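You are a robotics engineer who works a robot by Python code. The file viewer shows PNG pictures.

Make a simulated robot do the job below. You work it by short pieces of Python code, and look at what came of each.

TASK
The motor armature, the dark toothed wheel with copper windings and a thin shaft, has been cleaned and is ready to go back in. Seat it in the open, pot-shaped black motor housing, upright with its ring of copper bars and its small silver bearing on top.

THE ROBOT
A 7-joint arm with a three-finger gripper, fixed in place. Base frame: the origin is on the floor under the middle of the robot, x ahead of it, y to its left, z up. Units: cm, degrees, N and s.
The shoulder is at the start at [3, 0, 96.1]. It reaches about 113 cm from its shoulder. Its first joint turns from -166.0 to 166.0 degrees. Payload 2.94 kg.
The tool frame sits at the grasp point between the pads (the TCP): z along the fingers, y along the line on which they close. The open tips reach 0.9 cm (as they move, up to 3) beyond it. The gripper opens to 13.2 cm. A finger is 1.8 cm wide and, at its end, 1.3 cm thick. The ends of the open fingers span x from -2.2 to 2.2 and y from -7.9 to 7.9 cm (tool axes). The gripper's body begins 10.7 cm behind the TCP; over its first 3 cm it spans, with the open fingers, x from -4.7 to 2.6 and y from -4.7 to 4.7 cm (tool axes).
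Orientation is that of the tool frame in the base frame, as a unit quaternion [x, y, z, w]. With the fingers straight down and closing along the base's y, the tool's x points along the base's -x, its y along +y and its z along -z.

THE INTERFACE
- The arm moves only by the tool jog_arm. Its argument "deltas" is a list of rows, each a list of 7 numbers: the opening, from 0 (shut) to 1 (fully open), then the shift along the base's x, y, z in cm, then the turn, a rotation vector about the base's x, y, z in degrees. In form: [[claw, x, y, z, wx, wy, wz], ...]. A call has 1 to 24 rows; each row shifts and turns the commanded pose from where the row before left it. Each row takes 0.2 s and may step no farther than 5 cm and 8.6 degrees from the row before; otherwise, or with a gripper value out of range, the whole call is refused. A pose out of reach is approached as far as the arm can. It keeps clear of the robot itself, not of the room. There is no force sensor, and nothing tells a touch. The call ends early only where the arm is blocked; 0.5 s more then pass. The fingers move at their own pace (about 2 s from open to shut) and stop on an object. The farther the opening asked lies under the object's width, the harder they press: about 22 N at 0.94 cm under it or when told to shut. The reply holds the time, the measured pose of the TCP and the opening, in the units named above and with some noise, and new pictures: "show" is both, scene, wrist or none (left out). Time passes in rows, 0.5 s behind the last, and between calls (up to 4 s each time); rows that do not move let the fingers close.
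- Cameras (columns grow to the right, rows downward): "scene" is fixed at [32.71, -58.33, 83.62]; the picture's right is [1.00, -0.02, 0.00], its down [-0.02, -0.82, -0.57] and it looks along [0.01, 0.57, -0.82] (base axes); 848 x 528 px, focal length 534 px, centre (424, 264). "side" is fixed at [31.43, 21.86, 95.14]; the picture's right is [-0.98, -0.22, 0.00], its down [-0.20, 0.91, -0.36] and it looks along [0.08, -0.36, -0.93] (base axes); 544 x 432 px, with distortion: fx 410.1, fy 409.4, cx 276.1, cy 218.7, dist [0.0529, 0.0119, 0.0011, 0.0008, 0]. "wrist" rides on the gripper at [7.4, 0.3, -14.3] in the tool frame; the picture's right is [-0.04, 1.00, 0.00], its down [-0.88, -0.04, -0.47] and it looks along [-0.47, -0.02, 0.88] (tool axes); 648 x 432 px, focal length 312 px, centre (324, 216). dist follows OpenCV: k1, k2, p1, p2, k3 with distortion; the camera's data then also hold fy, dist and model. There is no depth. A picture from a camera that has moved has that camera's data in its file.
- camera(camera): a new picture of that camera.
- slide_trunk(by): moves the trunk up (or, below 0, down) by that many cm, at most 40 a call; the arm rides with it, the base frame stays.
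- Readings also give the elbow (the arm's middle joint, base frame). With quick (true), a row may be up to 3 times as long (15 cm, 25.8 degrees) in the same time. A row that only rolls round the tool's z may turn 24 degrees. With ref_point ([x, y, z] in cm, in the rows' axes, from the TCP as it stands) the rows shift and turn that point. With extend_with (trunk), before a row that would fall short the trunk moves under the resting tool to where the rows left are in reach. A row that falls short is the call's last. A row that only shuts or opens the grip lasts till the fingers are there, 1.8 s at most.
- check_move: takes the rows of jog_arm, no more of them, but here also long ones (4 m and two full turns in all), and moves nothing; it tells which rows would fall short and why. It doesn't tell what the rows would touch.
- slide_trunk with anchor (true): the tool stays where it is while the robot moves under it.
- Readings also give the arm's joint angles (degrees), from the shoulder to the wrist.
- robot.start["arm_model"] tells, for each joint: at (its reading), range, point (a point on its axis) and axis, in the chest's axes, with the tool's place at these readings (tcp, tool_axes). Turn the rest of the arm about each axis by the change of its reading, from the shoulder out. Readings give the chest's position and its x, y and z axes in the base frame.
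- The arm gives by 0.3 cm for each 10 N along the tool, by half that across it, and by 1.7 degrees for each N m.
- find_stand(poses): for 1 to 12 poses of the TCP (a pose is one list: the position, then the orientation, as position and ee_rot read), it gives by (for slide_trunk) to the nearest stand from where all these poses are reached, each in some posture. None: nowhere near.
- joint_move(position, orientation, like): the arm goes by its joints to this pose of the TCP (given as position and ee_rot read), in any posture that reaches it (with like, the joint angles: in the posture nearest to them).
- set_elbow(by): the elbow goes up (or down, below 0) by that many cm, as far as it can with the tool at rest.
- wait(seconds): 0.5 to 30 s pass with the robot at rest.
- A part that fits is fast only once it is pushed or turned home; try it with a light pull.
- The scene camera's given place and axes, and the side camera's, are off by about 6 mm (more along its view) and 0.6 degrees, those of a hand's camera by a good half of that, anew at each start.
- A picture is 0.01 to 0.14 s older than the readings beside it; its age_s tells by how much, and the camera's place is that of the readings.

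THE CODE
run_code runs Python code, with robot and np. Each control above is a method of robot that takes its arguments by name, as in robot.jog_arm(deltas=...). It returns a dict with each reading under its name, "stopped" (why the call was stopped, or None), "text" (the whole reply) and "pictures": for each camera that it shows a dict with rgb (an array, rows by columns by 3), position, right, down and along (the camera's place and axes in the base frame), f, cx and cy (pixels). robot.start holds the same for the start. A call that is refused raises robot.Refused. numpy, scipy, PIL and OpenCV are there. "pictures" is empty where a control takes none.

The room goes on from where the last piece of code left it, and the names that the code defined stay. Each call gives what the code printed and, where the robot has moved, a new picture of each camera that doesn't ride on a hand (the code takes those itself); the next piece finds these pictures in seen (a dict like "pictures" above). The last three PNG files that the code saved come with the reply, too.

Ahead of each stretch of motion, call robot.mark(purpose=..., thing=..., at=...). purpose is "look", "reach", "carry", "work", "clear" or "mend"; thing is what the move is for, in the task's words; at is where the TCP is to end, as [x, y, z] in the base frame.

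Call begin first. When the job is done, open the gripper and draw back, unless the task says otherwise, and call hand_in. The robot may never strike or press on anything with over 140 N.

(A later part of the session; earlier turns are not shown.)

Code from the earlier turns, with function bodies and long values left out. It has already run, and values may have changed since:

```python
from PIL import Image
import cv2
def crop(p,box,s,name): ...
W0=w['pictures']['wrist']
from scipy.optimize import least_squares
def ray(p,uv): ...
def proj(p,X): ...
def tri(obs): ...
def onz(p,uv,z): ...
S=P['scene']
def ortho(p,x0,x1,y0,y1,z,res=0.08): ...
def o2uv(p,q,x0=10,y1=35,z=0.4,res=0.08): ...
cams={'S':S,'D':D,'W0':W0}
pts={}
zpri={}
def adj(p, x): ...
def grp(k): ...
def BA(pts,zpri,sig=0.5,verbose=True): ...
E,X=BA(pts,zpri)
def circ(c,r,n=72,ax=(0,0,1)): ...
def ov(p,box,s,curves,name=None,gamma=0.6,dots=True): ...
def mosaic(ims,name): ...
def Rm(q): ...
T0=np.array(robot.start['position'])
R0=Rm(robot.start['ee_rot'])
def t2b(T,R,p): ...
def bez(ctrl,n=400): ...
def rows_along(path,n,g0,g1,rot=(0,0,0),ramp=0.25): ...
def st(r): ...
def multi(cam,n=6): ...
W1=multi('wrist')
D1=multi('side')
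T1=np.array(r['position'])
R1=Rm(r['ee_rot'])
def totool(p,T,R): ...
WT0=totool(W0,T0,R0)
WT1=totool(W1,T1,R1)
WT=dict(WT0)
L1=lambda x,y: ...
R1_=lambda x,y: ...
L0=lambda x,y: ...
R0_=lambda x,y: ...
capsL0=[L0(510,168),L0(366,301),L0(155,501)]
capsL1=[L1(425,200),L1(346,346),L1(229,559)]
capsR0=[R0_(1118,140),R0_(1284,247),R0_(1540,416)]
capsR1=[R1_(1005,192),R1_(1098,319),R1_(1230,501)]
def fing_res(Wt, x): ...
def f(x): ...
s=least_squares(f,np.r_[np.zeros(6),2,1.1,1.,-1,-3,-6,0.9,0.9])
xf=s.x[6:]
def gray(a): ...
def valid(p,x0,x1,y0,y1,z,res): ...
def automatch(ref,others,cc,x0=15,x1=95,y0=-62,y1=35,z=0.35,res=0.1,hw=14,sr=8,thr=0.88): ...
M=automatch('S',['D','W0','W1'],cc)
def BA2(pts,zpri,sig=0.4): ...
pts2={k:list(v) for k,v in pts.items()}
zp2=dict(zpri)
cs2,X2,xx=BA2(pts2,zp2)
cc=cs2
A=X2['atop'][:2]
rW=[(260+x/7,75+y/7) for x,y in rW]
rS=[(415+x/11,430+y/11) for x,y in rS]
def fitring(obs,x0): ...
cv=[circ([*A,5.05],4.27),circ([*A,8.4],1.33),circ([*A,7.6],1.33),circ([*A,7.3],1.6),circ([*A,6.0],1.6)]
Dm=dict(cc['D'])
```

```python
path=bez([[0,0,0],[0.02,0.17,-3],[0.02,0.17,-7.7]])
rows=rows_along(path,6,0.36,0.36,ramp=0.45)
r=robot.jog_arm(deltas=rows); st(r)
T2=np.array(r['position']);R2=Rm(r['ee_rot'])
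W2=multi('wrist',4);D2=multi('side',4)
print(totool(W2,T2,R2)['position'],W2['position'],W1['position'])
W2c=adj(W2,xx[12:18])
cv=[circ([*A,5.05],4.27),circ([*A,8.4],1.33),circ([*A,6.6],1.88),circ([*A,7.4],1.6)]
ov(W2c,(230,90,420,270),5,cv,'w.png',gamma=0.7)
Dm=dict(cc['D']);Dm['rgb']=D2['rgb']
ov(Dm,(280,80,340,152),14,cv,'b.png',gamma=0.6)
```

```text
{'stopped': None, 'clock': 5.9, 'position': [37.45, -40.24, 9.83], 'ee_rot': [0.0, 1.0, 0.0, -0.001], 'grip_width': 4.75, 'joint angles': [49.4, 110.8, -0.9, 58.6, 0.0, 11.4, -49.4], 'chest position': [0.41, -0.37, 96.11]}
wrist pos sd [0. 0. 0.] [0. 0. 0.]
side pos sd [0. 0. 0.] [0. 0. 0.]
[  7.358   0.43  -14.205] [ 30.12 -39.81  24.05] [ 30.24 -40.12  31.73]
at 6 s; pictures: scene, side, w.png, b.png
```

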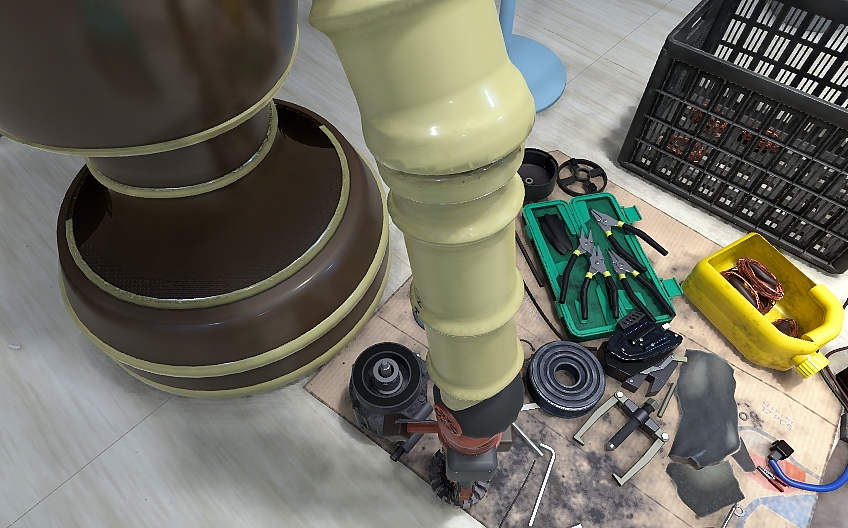

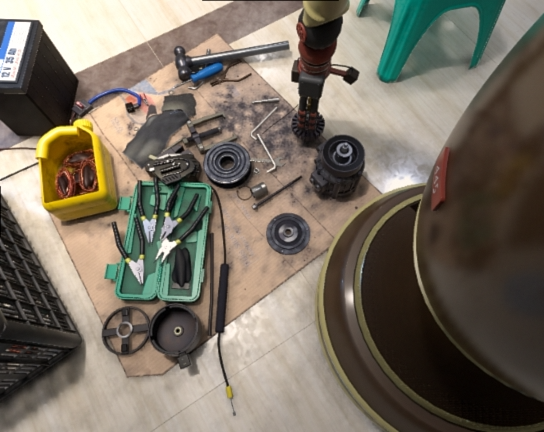

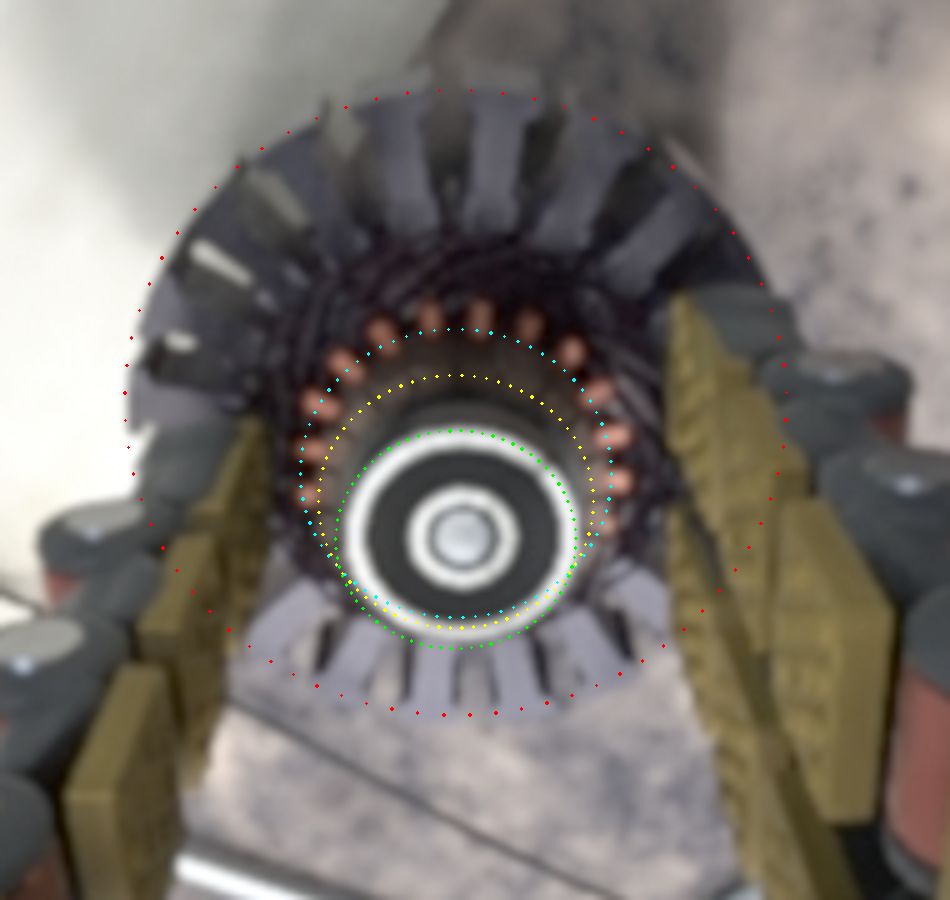

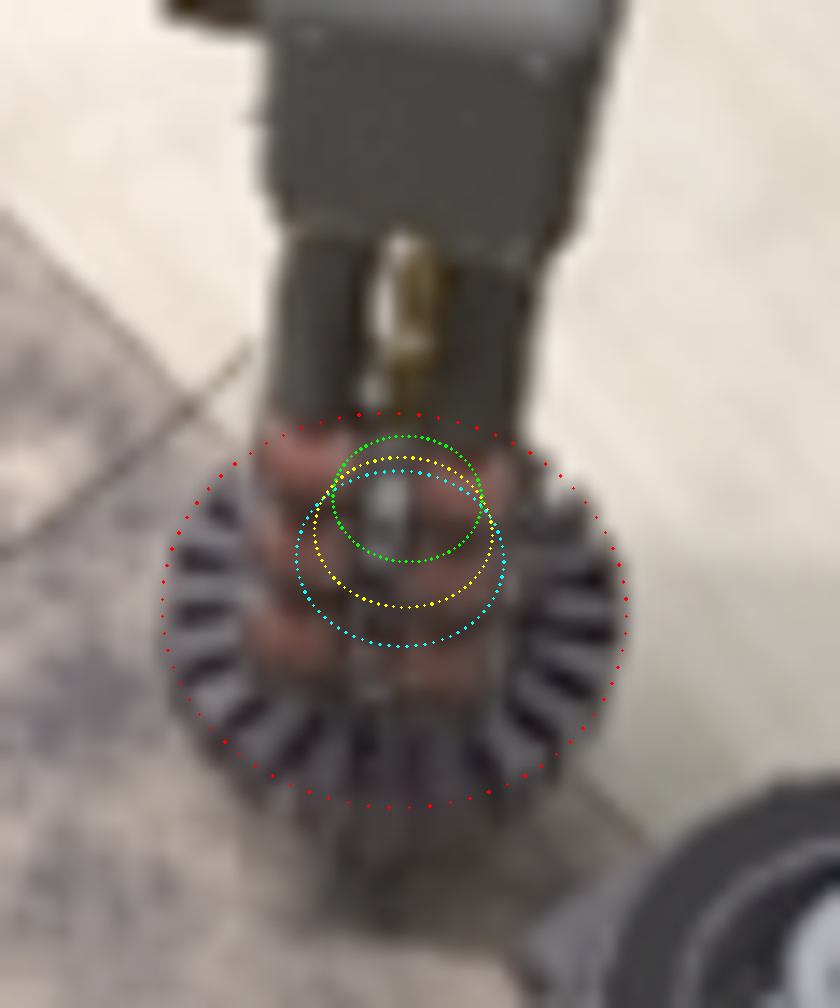

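```python
cams['W2']=W2; cc['W2']=W2c
for k in cams:
    if k[0]=='W': print(k)
M2=automatch('W2',['S','W1','D'],cc,x0=20,x1=75,y0=-62,y1=-10,z=0.25)
print(len(M2))
pts3={k:list(v) for k,v in pts2.items()}
for i,m in enumerate(M2): pts3['n%d'%i]=m
pts3['atop'].append(('W2',(230+463/5,90+538/5)))
del pts3['acore']
import inspect
def BA3(pts,zpri,sig=0.4):
    names=list(pts);G=['S','D','W'];Ws=[k for k in cams if k[0]=='W']
    X0=np.array([tri([(cc[k],uv) for k,uv in pts[n]])[0] for n in names])
    pri=np.r_[.4,.4,.7,.4,.4,.4,.4,.4,.7,.4,.4,.4,.22,.22,.35,.22,.22,.22]
    nW=len(Ws);n0=19+6*nW+8
    idx={k:[(i,uv) for i,n in enumerate(names) for a,uv in pts[n] if a==k] for k in cams}
    zi=[i for i,n in enumerate(names) if n in zpri];zv=np.array([zpri[names[i]] for i in zi])
    def camsof(x):
        cs={k:adj(cams[k],x[6*G.index(k[0]):][:6]) for k in cams}
        for j,k in enumerate(Ws): cs[k]=adj(cs[k],x[19+6*j:25+6*j])
        return cs
    def f(x):
        cs=camsof(x);X=x[n0:].reshape(-1,3);r=[]
        for k in cams:
            if idx[k]: r.append(((proj(cs[k],X[[i for i,_ in idx[k]]])-np.array([u for _,u in idx[k]]))/sig).ravel())
        r.append((X[zi,2]-zv-x[18])/0.15)
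        r.append(x[:18]/pri);r.append([x[18]/0.2]);r.append(x[19:19+6*nW]/np.tile([.09,.09,.09,.12,.12,.12],nW))
        r.append(fing_res(adj(WT,x[12:18]),x[n0-8:n0])/1.5)
        return np.concatenate(r)
    s=least_squares(f,np.r_[xx[:19],np.zeros(6*nW),xf,X0.ravel()],loss='soft_l1',f_scale=1.5,max_nfev=20)
    print(s.x[:18].reshape(3,6),s.x[18],s.x[19:19+6*nW].reshape(-1,6),s.x[n0-8:n0],'rms',np.sqrt(np.mean(s.fun**2)))
    return camsof(s.x),dict(zip(names,s.x[n0:].reshape(-1,3))),s.x
cs3,X3,x3=BA3(pts3,zp2)
print(X3['atop'],X3['bush'])
rW2=[(314,494),(317,449),(322,406),(345,367),(383,335),(431,316),(481,316),(531,326),(572,351),(598,390),(615,434),(617,481)]
rW2=[(230+x/5,90+y/5) for x,y in rW2]
rr,sd=fitring([(cs3['W1'],rW),(cs3['S'],rS),(cs3['W2'],rW2)],[*A,6,1.9]);print('risers',rr,sd)
WTc=adj(WT,x3[12:18])
def cam2tool(cam,Xw):
    Rc=np.c_[cam['right'],cam['down'],cam['along']];Rt=np.c_[WTc['right'],WTc['down'],WTc['along']]
    return WTc['position']+(np.atleast_2d(Xw)-cam['position'])@Rc@Rt.T
print('tool: top',cam2tool(cs3['W2'],X3['atop']),'risers',cam2tool(cs3['W2'],rr[:3]))
ov(cs3['W2'],(280,135,370,230),10,[circ(rr[:3],rr[3]),circ(X3['atop'],1.31),circ([*rr[:2],7.4],1.62),circ([*rr[:2],6.4],1.62)],'w.png',gamma=0.5)
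```

```text
W0
W1
W2
111
[[-0.235 -0.069  0.823 -0.666 -0.272  0.012]
 [-0.267 -0.292  0.372 -0.084 -0.168  0.012]
 [-0.061  0.079 -0.022 -0.002  0.31   0.066]] -0.19564607067201698 [[ 0.023 -0.014  0.002 -0.021  0.005  0.02 ]
 [ 0.021 -0.015 -0.005 -0.056  0.05   0.006]
 [-0.042  0.046 -0.036 -0.039 -0.015  0.005]] [ 2.117  0.946  1.342 -1.753 -4.42  -7.079  0.853  0.831] rms 0.9502309754559839
[ 37.534 -40.206   8.391] [54.97  16.625  2.754]
risers [ 37.503 -40.191   6.435   1.888] 0.03674529215341994
tool: top [[-0.088 -0.075  1.629]] risers [[-0.064 -0.059  3.584]]
at 6 s; pictures: w.png
```

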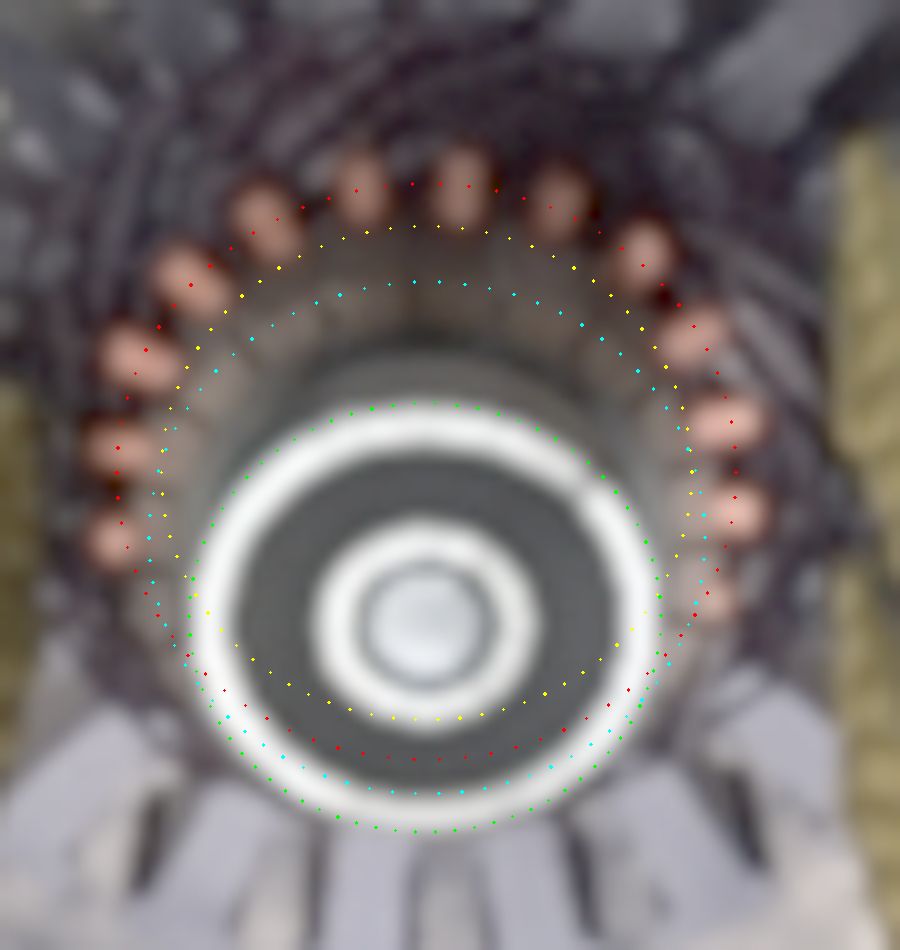

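```python
r=robot.jog_arm(deltas=[[0.36,0.07,-0.06,-0.4,0,0,0],[0.36,0,0,0,0,0,0],[0,0,0,0,0,0,0]]); st(r)
T3=np.array(r['position']);R3=Rm(r['ee_rot'])
W3=multi('wrist',4)
ov(W3,(230,90,420,270),5,[],'w.png',gamma=0.7)
```

```text
{'stopped': None, 'clock': 7.5, 'position': [37.51, -40.25, 9.56], 'ee_rot': [0.001, 1.0, 0.0, -0.001], 'grip_width': 3.33, 'joint angles': [49.4, 111.7, -1.2, 57.3, 0.3, 12.1, -49.7], 'chest position': [0.42, -0.37, 96.1]}
wrist pos sd [0. 0. 0.] [0. 0. 0.]
at 8 s; pictures: scene, side, w.png
```

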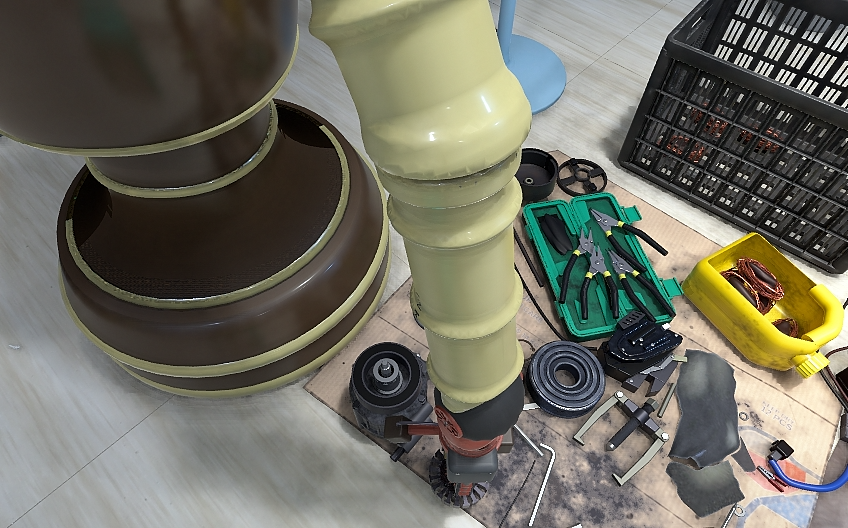

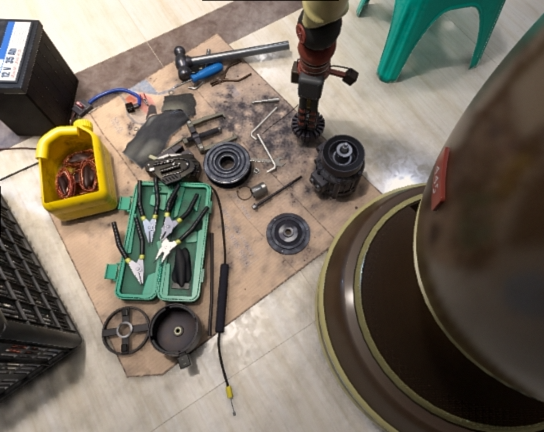

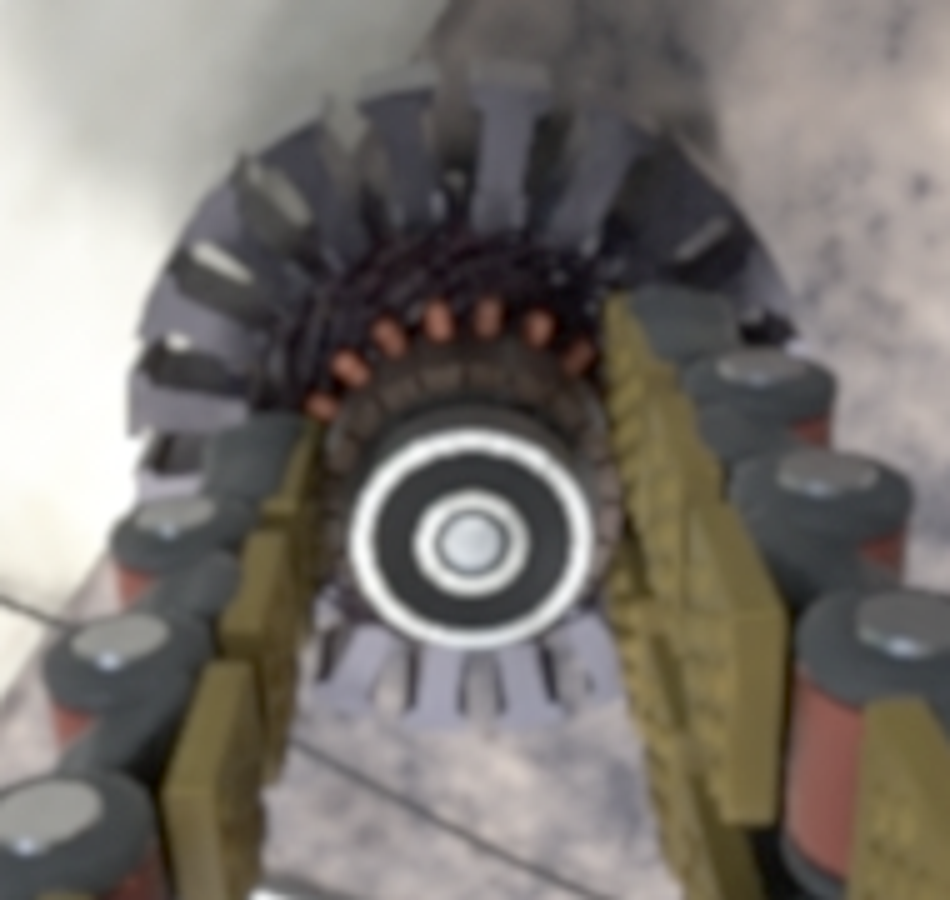

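```python
robot.mark(purpose='carry',thing='motor armature',at=[54.97,16.62,10.0])
rows=[[0,0,0,dz,0,0,0] for dz in (0.3,0.7,1.2,1.7,2.0,2.0,1.5,0.6)]
r=robot.jog_arm(deltas=rows); st(r)
T4=np.array(r['position']);R4=Rm(r['ee_rot'])
W4=multi('wrist',4);D4=multi('side',4);S4=multi('scene',4)
ov(W4,(200,30,450,270),4,[],'w.png',gamma=0.7)
ov(D4,(275,60,350,160),10,[],'b.png',gamma=0.6)
```

```text
{'stopped': None, 'clock': 9.5, 'position': [37.63, -40.29, 19.56], 'ee_rot': [0.001, 1.0, 0.0, -0.001], 'grip_width': 3.33, 'joint angles': [49.4, 94.4, 3.6, 75.1, 0.9, 6.7, -50.3], 'chest position': [0.45, -0.42, 96.1]}
wrist pos sd [0. 0. 0.] [0. 0. 0.]
side pos sd [0. 0. 0.] [0. 0. 0.]
scene pos sd [0. 0. 0.] [0. 0. 0.]
at 10 s; pictures: scene, side, w.png, b.png
```

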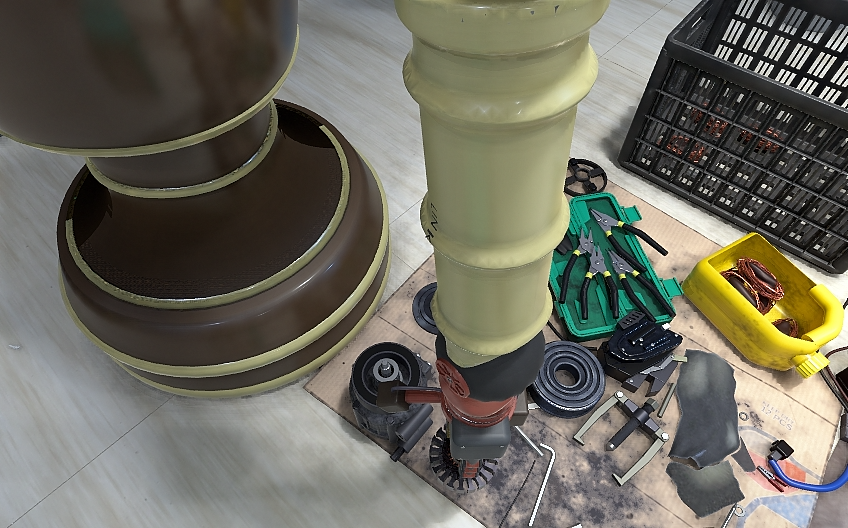

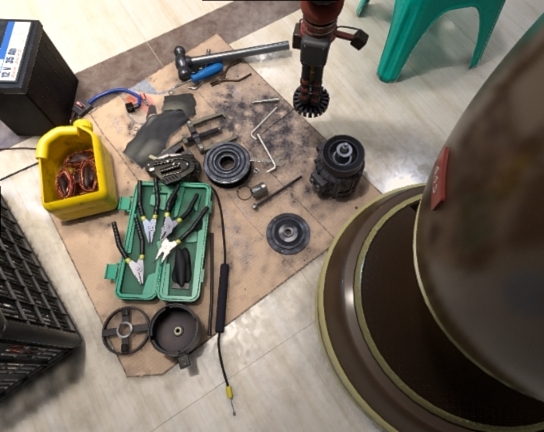

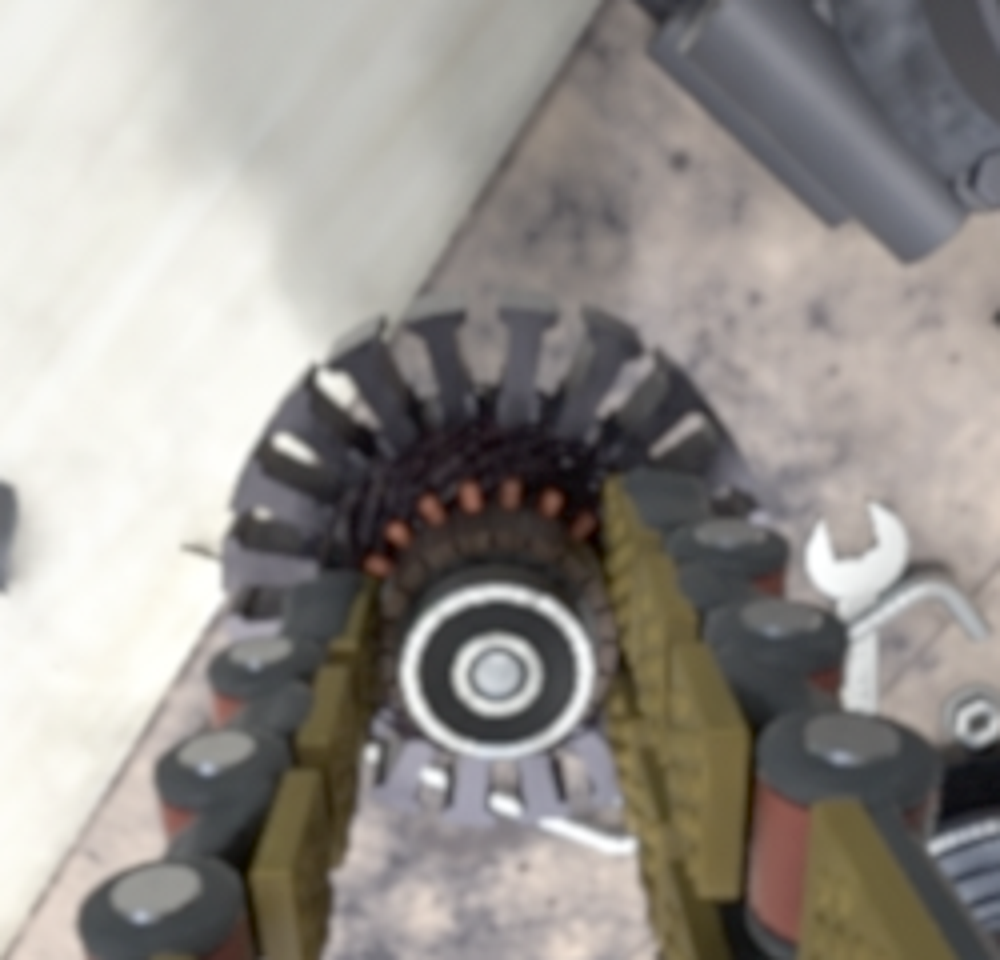

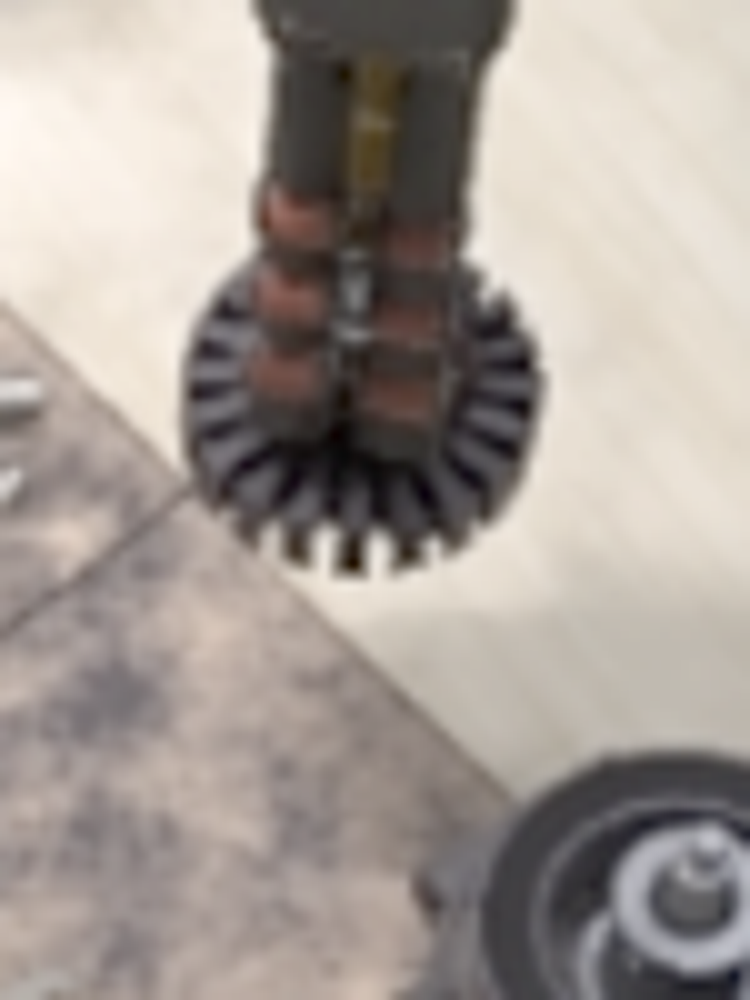

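```python
H=X3['bush'][:2]
path=bez([T4,[42.5,-31,23],[54.0,13,24],[H[0],H[1],18.5]])
rows=rows_along(path,22,0,0,ramp=0.3)
print(np.linalg.norm(np.array(rows)[:,1:4],axis=1).max())
r=robot.jog_arm(deltas=rows); st(r)
T5=np.array(r['position']);R5=Rm(r['ee_rot'])
W5=multi('wrist',4);D5=multi('side',4);S5=multi('scene',4)
print(W5['position'],totool(W5,T5,R5)['position'])
W5c=adj(W5,x3[12:18])
cv=[circ([*H,6.8],5.05),circ([*H,2.1],5.05),circ([*H,6.2],4.42)]
ov(W5c,(200,30,450,270),4,cv,'w.png',gamma=0.7)
S5c=adj(S5,x3[:6])
ov(S5c,(480,60,620,220),6,cv,'a.png',gamma=0.6)
```

```text
3.507973573577462
{'stopped': None, 'clock': 14.5, 'position': [55.02, 16.72, 18.44], 'ee_rot': [0.001, 1.0, -0.001, -0.001], 'grip_width': 3.33, 'joint angles': [-17.7, 93.3, 10.1, 66.7, 0.4, 9.5, 17.4], 'chest position': [0.59, 0.25, 95.88]}
wrist pos sd [0. 0. 0.] [0. 0. 0.]
side pos sd [0. 0. 0.] [0. 0. 0.]
scene pos sd [0. 0. 0.] [0. 0. 0.]
[47.59 16.98 32.53] [  7.459   0.217 -14.076]
at 15 s; pictures: scene, side, w.png, a.png
```

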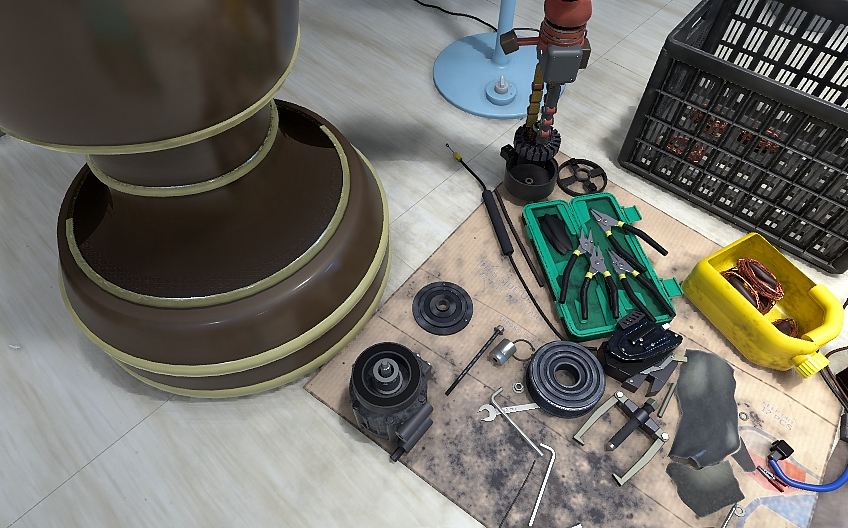

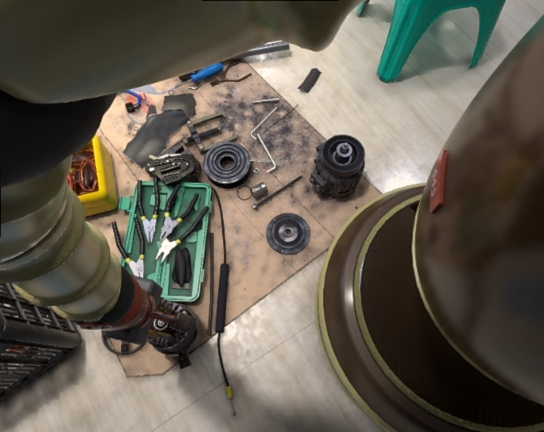

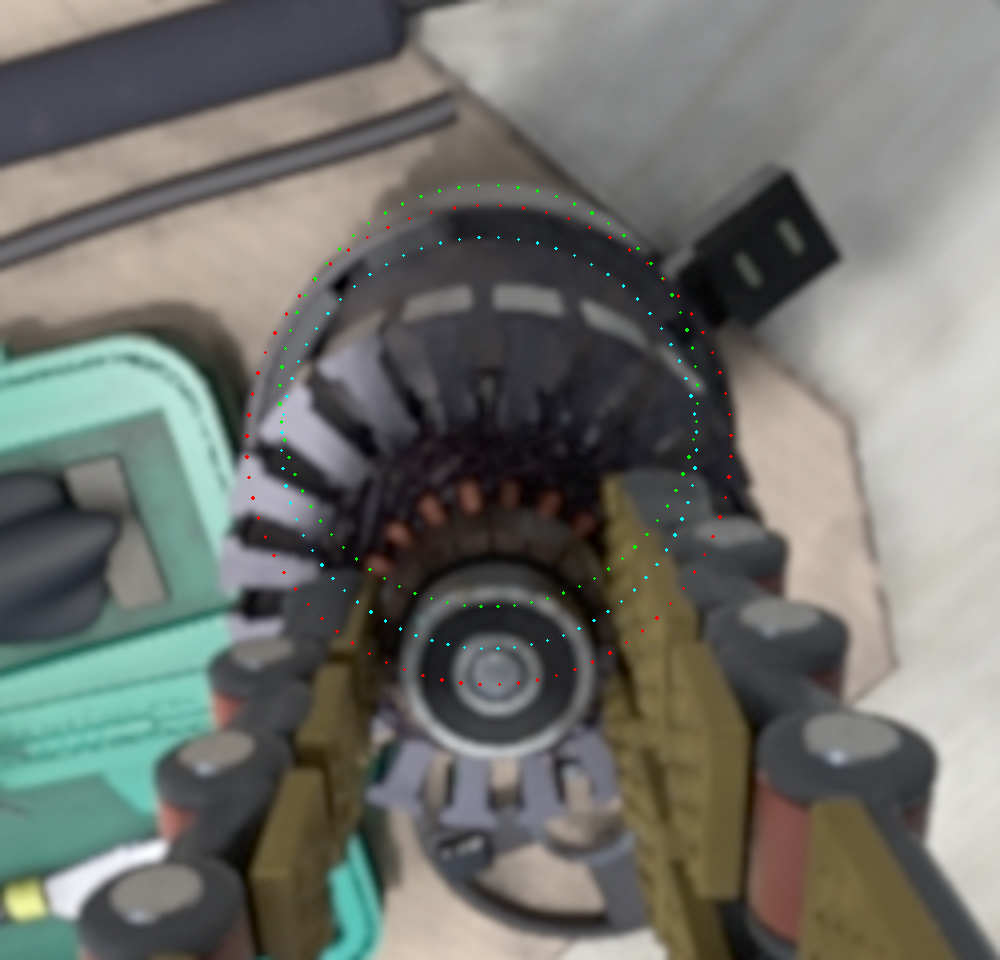

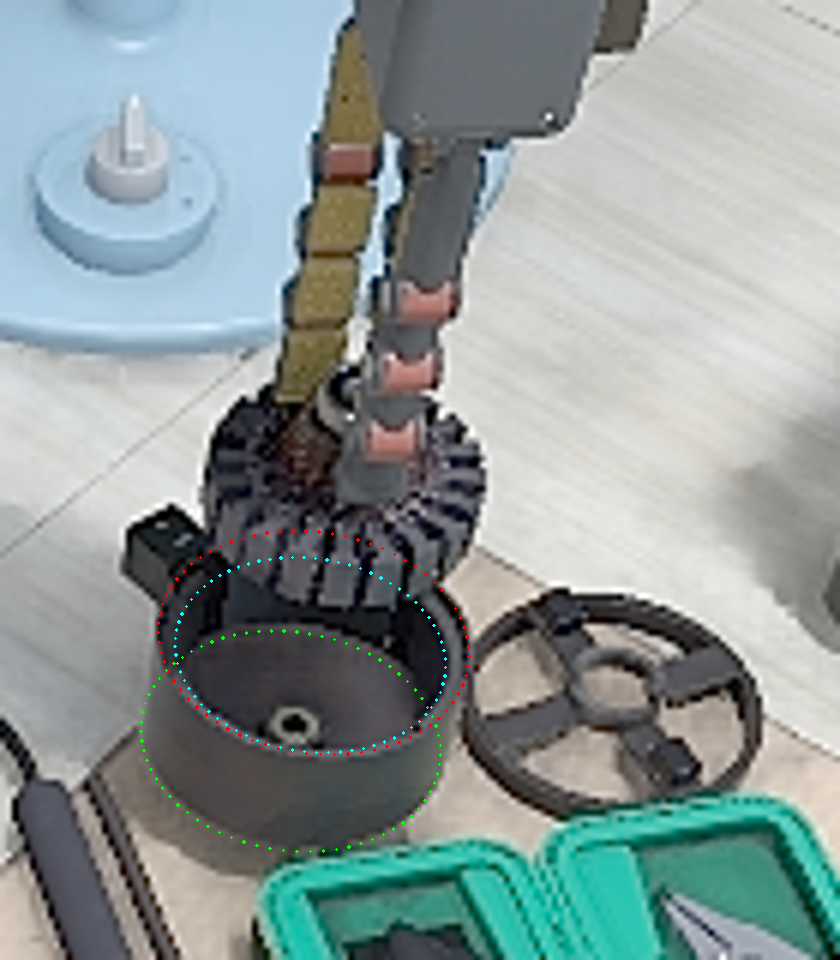

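```python
cams['W5']=W5; cc=dict(cs3); cc['W5']=W5c
M5=automatch('W5',['S','W0','D'],cc,x0=30,x1=90,y0=-20,y1=45,z=0.25,thr=0.86)
print(len(M5))
ov(W5c,(350,60,420,125),12,[],'a.png',gamma=0.7)
mosaic([ov(W0,(490,12,530,52),14,[],gamma=0.7),ov(S,(496,138,524,166),20,[],gamma=0.7)],'b.png')
ov(W4,(245,90,400,245),7,[],'w.png',gamma=0.6)
```

```text
48
at 15 s; pictures: a.png, b.png, w.png
```

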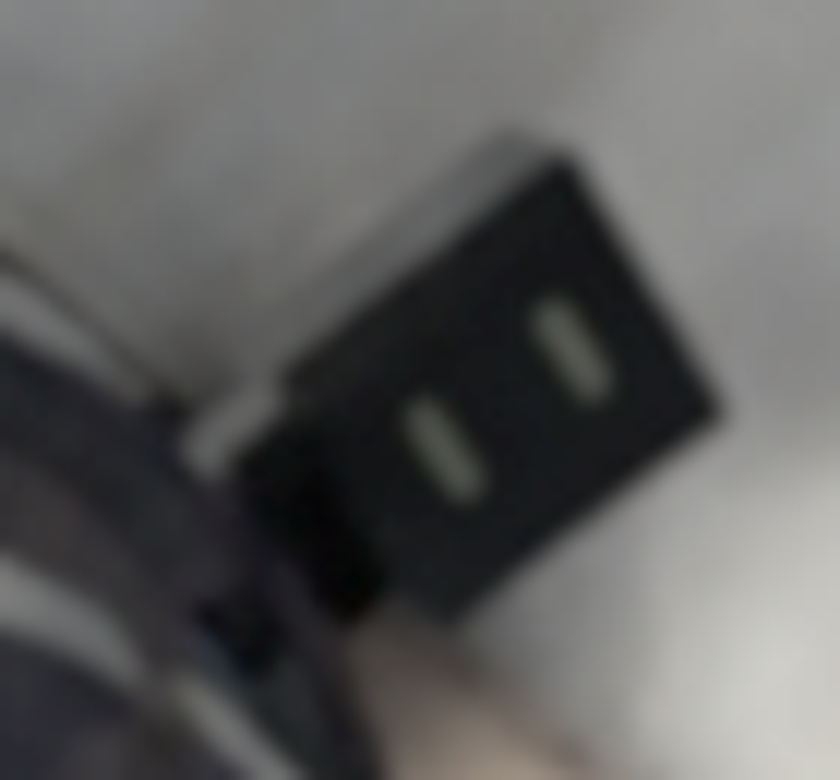

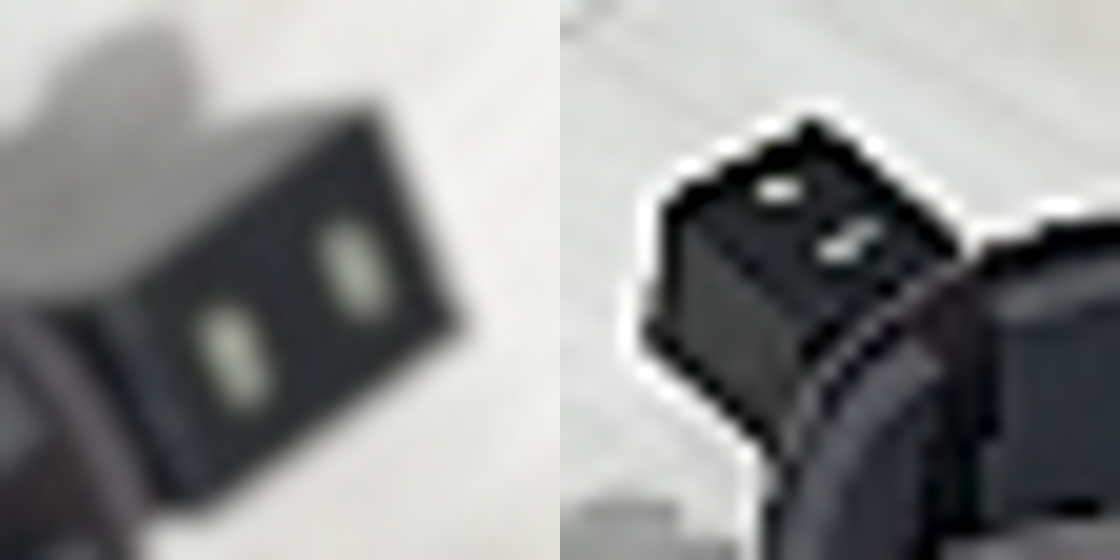

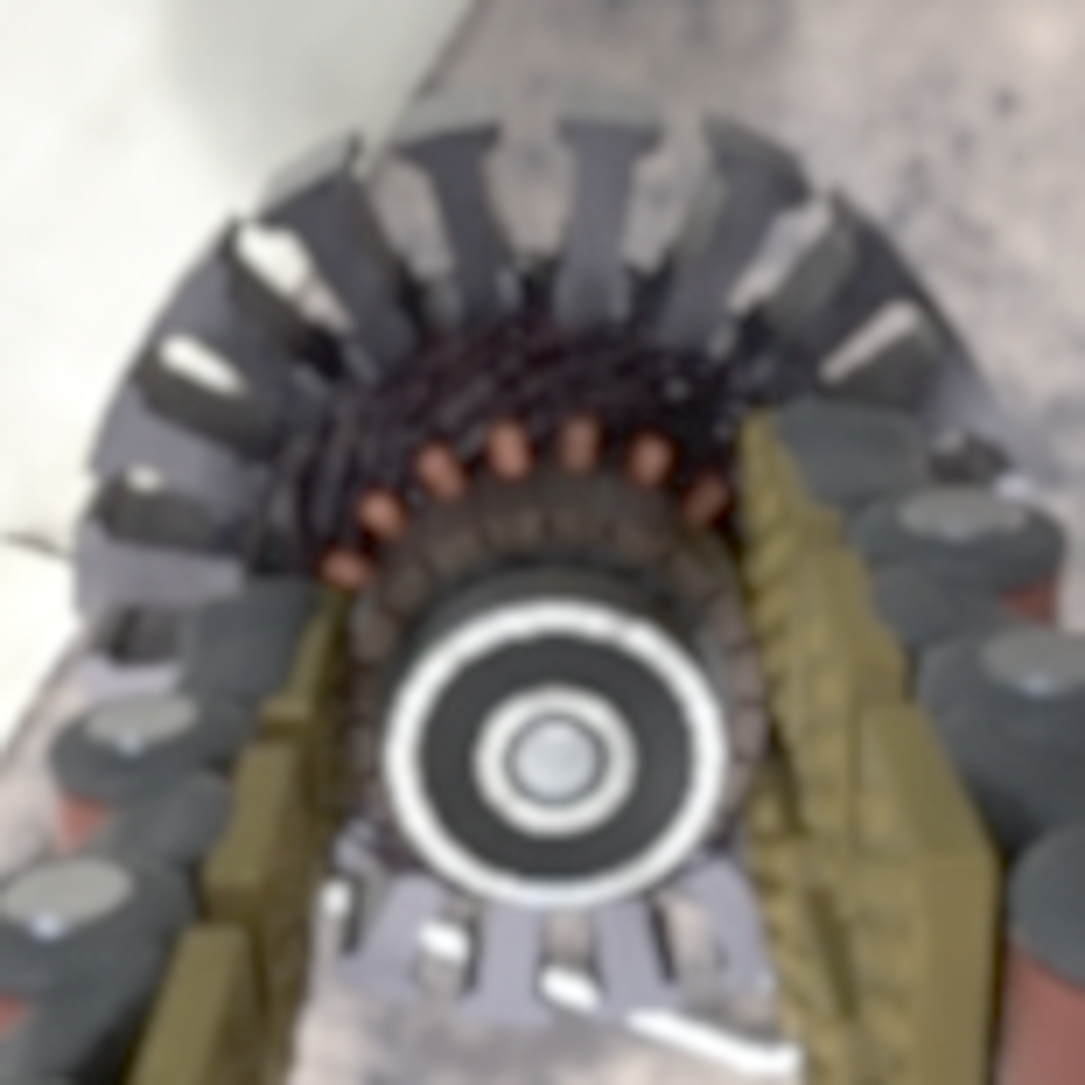

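```python
pts5={k:list(v) for k,v in pts3.items() if k[0]!='n'}
for i,m in enumerate(M2[::2]): pts5['n%d'%i]=m
for i,m in enumerate(M5): pts5['q%d'%i]=m
pts5['pin1']=[('W5',(350+445/12,60+450/12)),('W0',(490+233/14,12+358/14)),('S',(496+(848-560)/20,138+240/20))]
pts5['pin2']=[('W5',(350+572/12,60+350/12)),('W0',(490+355/14,12+272/14)),('S',(496+(778-560)/20,138+188/20))]
pts5['con1']=[('W5',(350+727/12,60+414/12)),('W0',(490+468/14,12+326/14)),('S',(496+(810-560)/20,138+117/20))]
pts5['con2']=[('W5',(350+570/12,60+152/12)),('W0',(490+378/14,12+98/14))]
# precise bush centres
from scipy.ndimage import map_coordinates
def ringfit(p,c0,r0,z,mode='ridge',angs=None,w=0.25,it=3,sign=1):
    g=cv2.GaussianBlur(gray(p['rgb']),(0,0),0.5)
    c=np.array(c0,float);rr=r0
    if angs is None: angs=np.arange(0,360,6)
    a=np.radians(angs);U=np.c_[np.cos(a),np.sin(a)]
    for _ in range(it):
        out=[]
        ss=np.linspace(-w,w,41)
        for u in U:
            Pp=np.c_[c[None]+(rr+ss)[:,None]*u,np.full(41,z)]
            uv=proj(p,Pp);v=map_coordinates(g,[uv[:,1]-.5,uv[:,0]-.5],order=3,prefilter=True) if False else cv2.remap(g,(uv[:,0:1]-.5).astype(np.float32),(uv[:,1:2]-.5).astype(np.float32),cv2.INTER_CUBIC)[:,0]
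            if mode=='edge':
                v=np.gradient(cv2.GaussianBlur(v[:,None],(1,0),sigmaX=0.01,sigmaY=1.5)[:,0]);v=np.abs(v) if sign==0 else v*sign
            k=v.argmax()
            if k in (0,40): continue
            ww=np.clip(v-(v.max()*0.7+0.3*v.min()),0,None)
            s_=(ww*ss).sum()/ww.sum()
            out.append(c+(rr+s_)*u)
        out=np.array(out)
        s=least_squares(lambda x:np.linalg.norm(out-x[:2],axis=1)-x[2],[*c,rr],loss='soft_l1',f_scale=0.02)
        c=s.x[:2];rr=s.x[2]
    return c,rr,np.std(s.fun),proj(p,np.c_[out,np.full(len(out),z)])
ob=[]
for k in ('S','D','W0'):
    c,r_,sd,_=ringfit(cc[k],H,0.62,2.75);print(k,c,r_,sd)
    ob.append((k,proj(cc[k],[*c,2.75])[0]))
pts5['bush']=ob*2
cs5,X5,x5=BA3(pts5,zp2)
for n in ('bush','atop','pin1','pin2'): print(n,X5[n],[np.round(proj(cs5[k],X5[n])[0]-uv,2) for k,uv in pts5[n]])
```

```text
S [55.033 16.673] 0.6188576658221796 0.01867573869593481
D [55.004 16.63 ] 0.6288755105439929 0.011056494503945092
W0 [54.987 16.65 ] 0.6205697336142368 0.006140027780853499
[[-0.191 -0.107  0.732 -0.672 -0.297  0.017]
 [-0.236 -0.429  0.192 -0.179 -0.193  0.009]
 [-0.061  0.068 -0.022 -0.04   0.31   0.073]] -0.23797108901640004 [[ 0.093  0.005  0.022 -0.014 -0.025  0.014]
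 [ 0.029 -0.026 -0.013 -0.053  0.046  0.02 ]
 [-0.056  0.043 -0.023 -0.034  0.009 -0.017]
 [-0.052 -0.007 -0.024 -0.029  0.012  0.027]] [ 2.115  0.95   1.341 -1.754 -4.419 -7.077  0.853  0.831] rms 0.7637880064341074
bush [55.038 16.699  2.756] [array([-0.05,  0.05]), array([ 0.04, -0.07]), array([0.07, 0.05]), array([-0.05,  0.05]), array([ 0.04, -0.07]), array([0.07, 0.05])]
atop [ 37.538 -40.208   8.368] [array([ 0.1 , -0.08]), array([-0.02, -0.13]), array([-0.03,  0.04]), array([ 0.01, -0.08])]
pin1 [51.375 21.897  6.28 ] [array([-0.09, -0.1 ]), array([0.19, 0.11]), array([0.11, 0.14])]
pin2 [50.796 22.708  6.27 ] [array([ 0.03, -0.07]), array([-0.03, -0.05]), array([0.32, 0.01])]
at 15 s; pictures: none, as the robot has not moved
```

```python
cc=cs5
H=X5['bush'][:2];A=X5['atop'][:2];zt=X5['atop'][2]
WTc=adj(WT,x5[12:18])
# before grip
print('atop',X5['atop'])
for k in ('W1','W2'):
    print(k,'bearing',ringfit(cc[k],A,1.2,zt,w=0.15)[:3],'inner',ringfit(cc[k],A,0.5,zt,w=0.12)[:3])
for z in (4.8,5.0,5.2):
    for k in ('S','W1','W2'):
        angs=np.r_[np.arange(-50,50,3),np.arange(215,260,3),np.arange(280,320,3)] if k!='S' else np.arange(0,360,3)
        if k=='W2': angs=np.r_[np.arange(-30,30,2),np.arange(165,260,2)]
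        print(z,k,ringfit(cc[k],A,4.25,z,'edge',angs,w=0.2,sign=0)[:3])
# held, in the frame of view W5
W4in5=dict(cc['W5']);W4in5['rgb']=W4['rgb']
zt5=None
for z in np.arange(17.0,17.7,0.1):
    print(round(z,2),ringfit(W4in5,H,1.2,z,w=0.15,it=4)[:3],ringfit(cc['W5'],H,1.2,z,w=0.15,it=4)[:3])
```

```text
atop [ 37.538 -40.208   8.368]
W1 bearing (array([ 37.545, -40.192]), np.float64(1.1986126480113095), np.float64(0.007865666057303383)) inner (array([ 37.543, -40.192]), np.float64(0.4885822839365259), np.float64(0.007515383596175887))
W2 bearing (array([ 37.551, -40.209]), np.float64(1.1976931841702012), np.float64(0.0035453550452994227)) inner (array([ 37.548, -40.207]), np.float64(0.4959893239944726), np.float64(0.0037448437030428074))
4.8 S (array([ 37.476, -40.301]), np.float64(4.31955490597025), np.float64(0.08775561314504718))
4.8 W1 (array([ 37.495, -40.082]), np.float64(4.330804464046594), np.float64(0.08602983149882673))
4.8 W2 (array([ 37.615, -40.25 ]), np.float64(4.2742499473236), np.float64(0.06985203152191338))
5.0 S (array([ 37.47 , -40.341]), np.float64(4.307380699032004), np.float64(0.09307961050476375))
5.0 W1 (array([ 37.442, -39.995]), np.float64(4.367021399379178), np.float64(0.09009022080602441))
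5.0 W2 (array([ 37.619, -40.207]), np.float64(4.311616741942805), np.float64(0.08165459299527561))
5.2 S (array([ 37.486, -40.354]), np.float64(4.299051386460754), np.float64(0.09687399187979946))
5.2 W1 (array([ 37.404, -40.01 ]), np.float64(4.336919839140022), np.float64(0.09804558776119882))
5.2 W2 (array([ 37.594, -40.177]), np.float64(4.321672045651153), np.float64(0.07078164394027804))
17.0 (array([54.987, 16.673]), np.float64(1.2187121080981707), np.float64(0.00376018381384823)) (array([54.986, 16.671]), np.float64(1.2230006087987133), np.float64(0.01822869153185444))
17.1 (array([54.94 , 16.675]), np.float64(1.2109151752974259), np.float64(0.003743121545545011)) (array([54.939, 16.672]), np.float64(1.2151599202437118), np.float64(0.018127173161033867))
17.2 (array([54.893, 16.676]), np.float64(1.203100759014611), np.float64(0.0037389992721461466)) (array([54.891, 16.673]), np.float64(1.2072899545905986), np.float64(0.018052103631073943))
17.3 (array([54.845, 16.677]), np.float64(1.1952935085912897), np.float64(0.0037457725358110722)) (array([54.844, 16.674]), np.float64(1.1995064028224303), np.float64(0.017960998852490064))
17.4 (array([54.798, 16.678]), np.float64(1.1875177585039944), np.float64(0.003691703716792352)) (array([54.797, 16.676]), np.float64(1.191713444726922), np.float64(0.01784485829964742))
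17.5 (array([54.751, 16.68 ]), np.float64(1.179698862586917), np.float64(0.003696591803557882)) (array([54.75 , 16.677]), np.float64(1.1838249333235449), np.float64(0.01774606995588758))
17.6 (array([54.704, 16.681]), np.float64(1.1718730366685304), np.float64(0.0036682427664237057)) (array([54.702, 16.678]), np.float64(1.175961367943325), np.float64(0.017573898368192457))
at 15 s; pictures: none, as the robot has not moved
```

```python
def oc(p,c,z,half=5,res=0.01,g=0.6):
    a=ortho(p,c[0]-half,c[0]+half-1e-6,c[1]-half+1e-6,c[1]+half,z,res)
    return (255*(a/255.)**g).astype(np.uint8)
def drawc(a,rs,res=0.01):
    a=a.copy();n=a.shape[0]//2
    for r_ in rs: 
        for t in np.radians(np.arange(0,360,3)): cv2.circle(a,(int(round(n+r_/res*np.cos(t))),int(round(n+r_/res*np.sin(t)))),1,(255,0,0),-1)
    return a
top2=np.array([37.55,-40.208,8.368]);top5=np.array([54.86,16.676,17.27])
a2=oc(cc['W2'],top2,top2[2]-3.35);a4=oc(W4in5,top5,top5[2]-3.35);a5=oc(cc['W5'],top5,top5[2]-3.35)
Image.fromarray(drawc(a2,[4.25])).save('a.png');Image.fromarray(drawc(a4,[4.25])).save('b.png');Image.fromarray(drawc(a5,[4.25])).save('w.png')
```

```text
at 15 s; pictures: a.png, b.png, w.png
```

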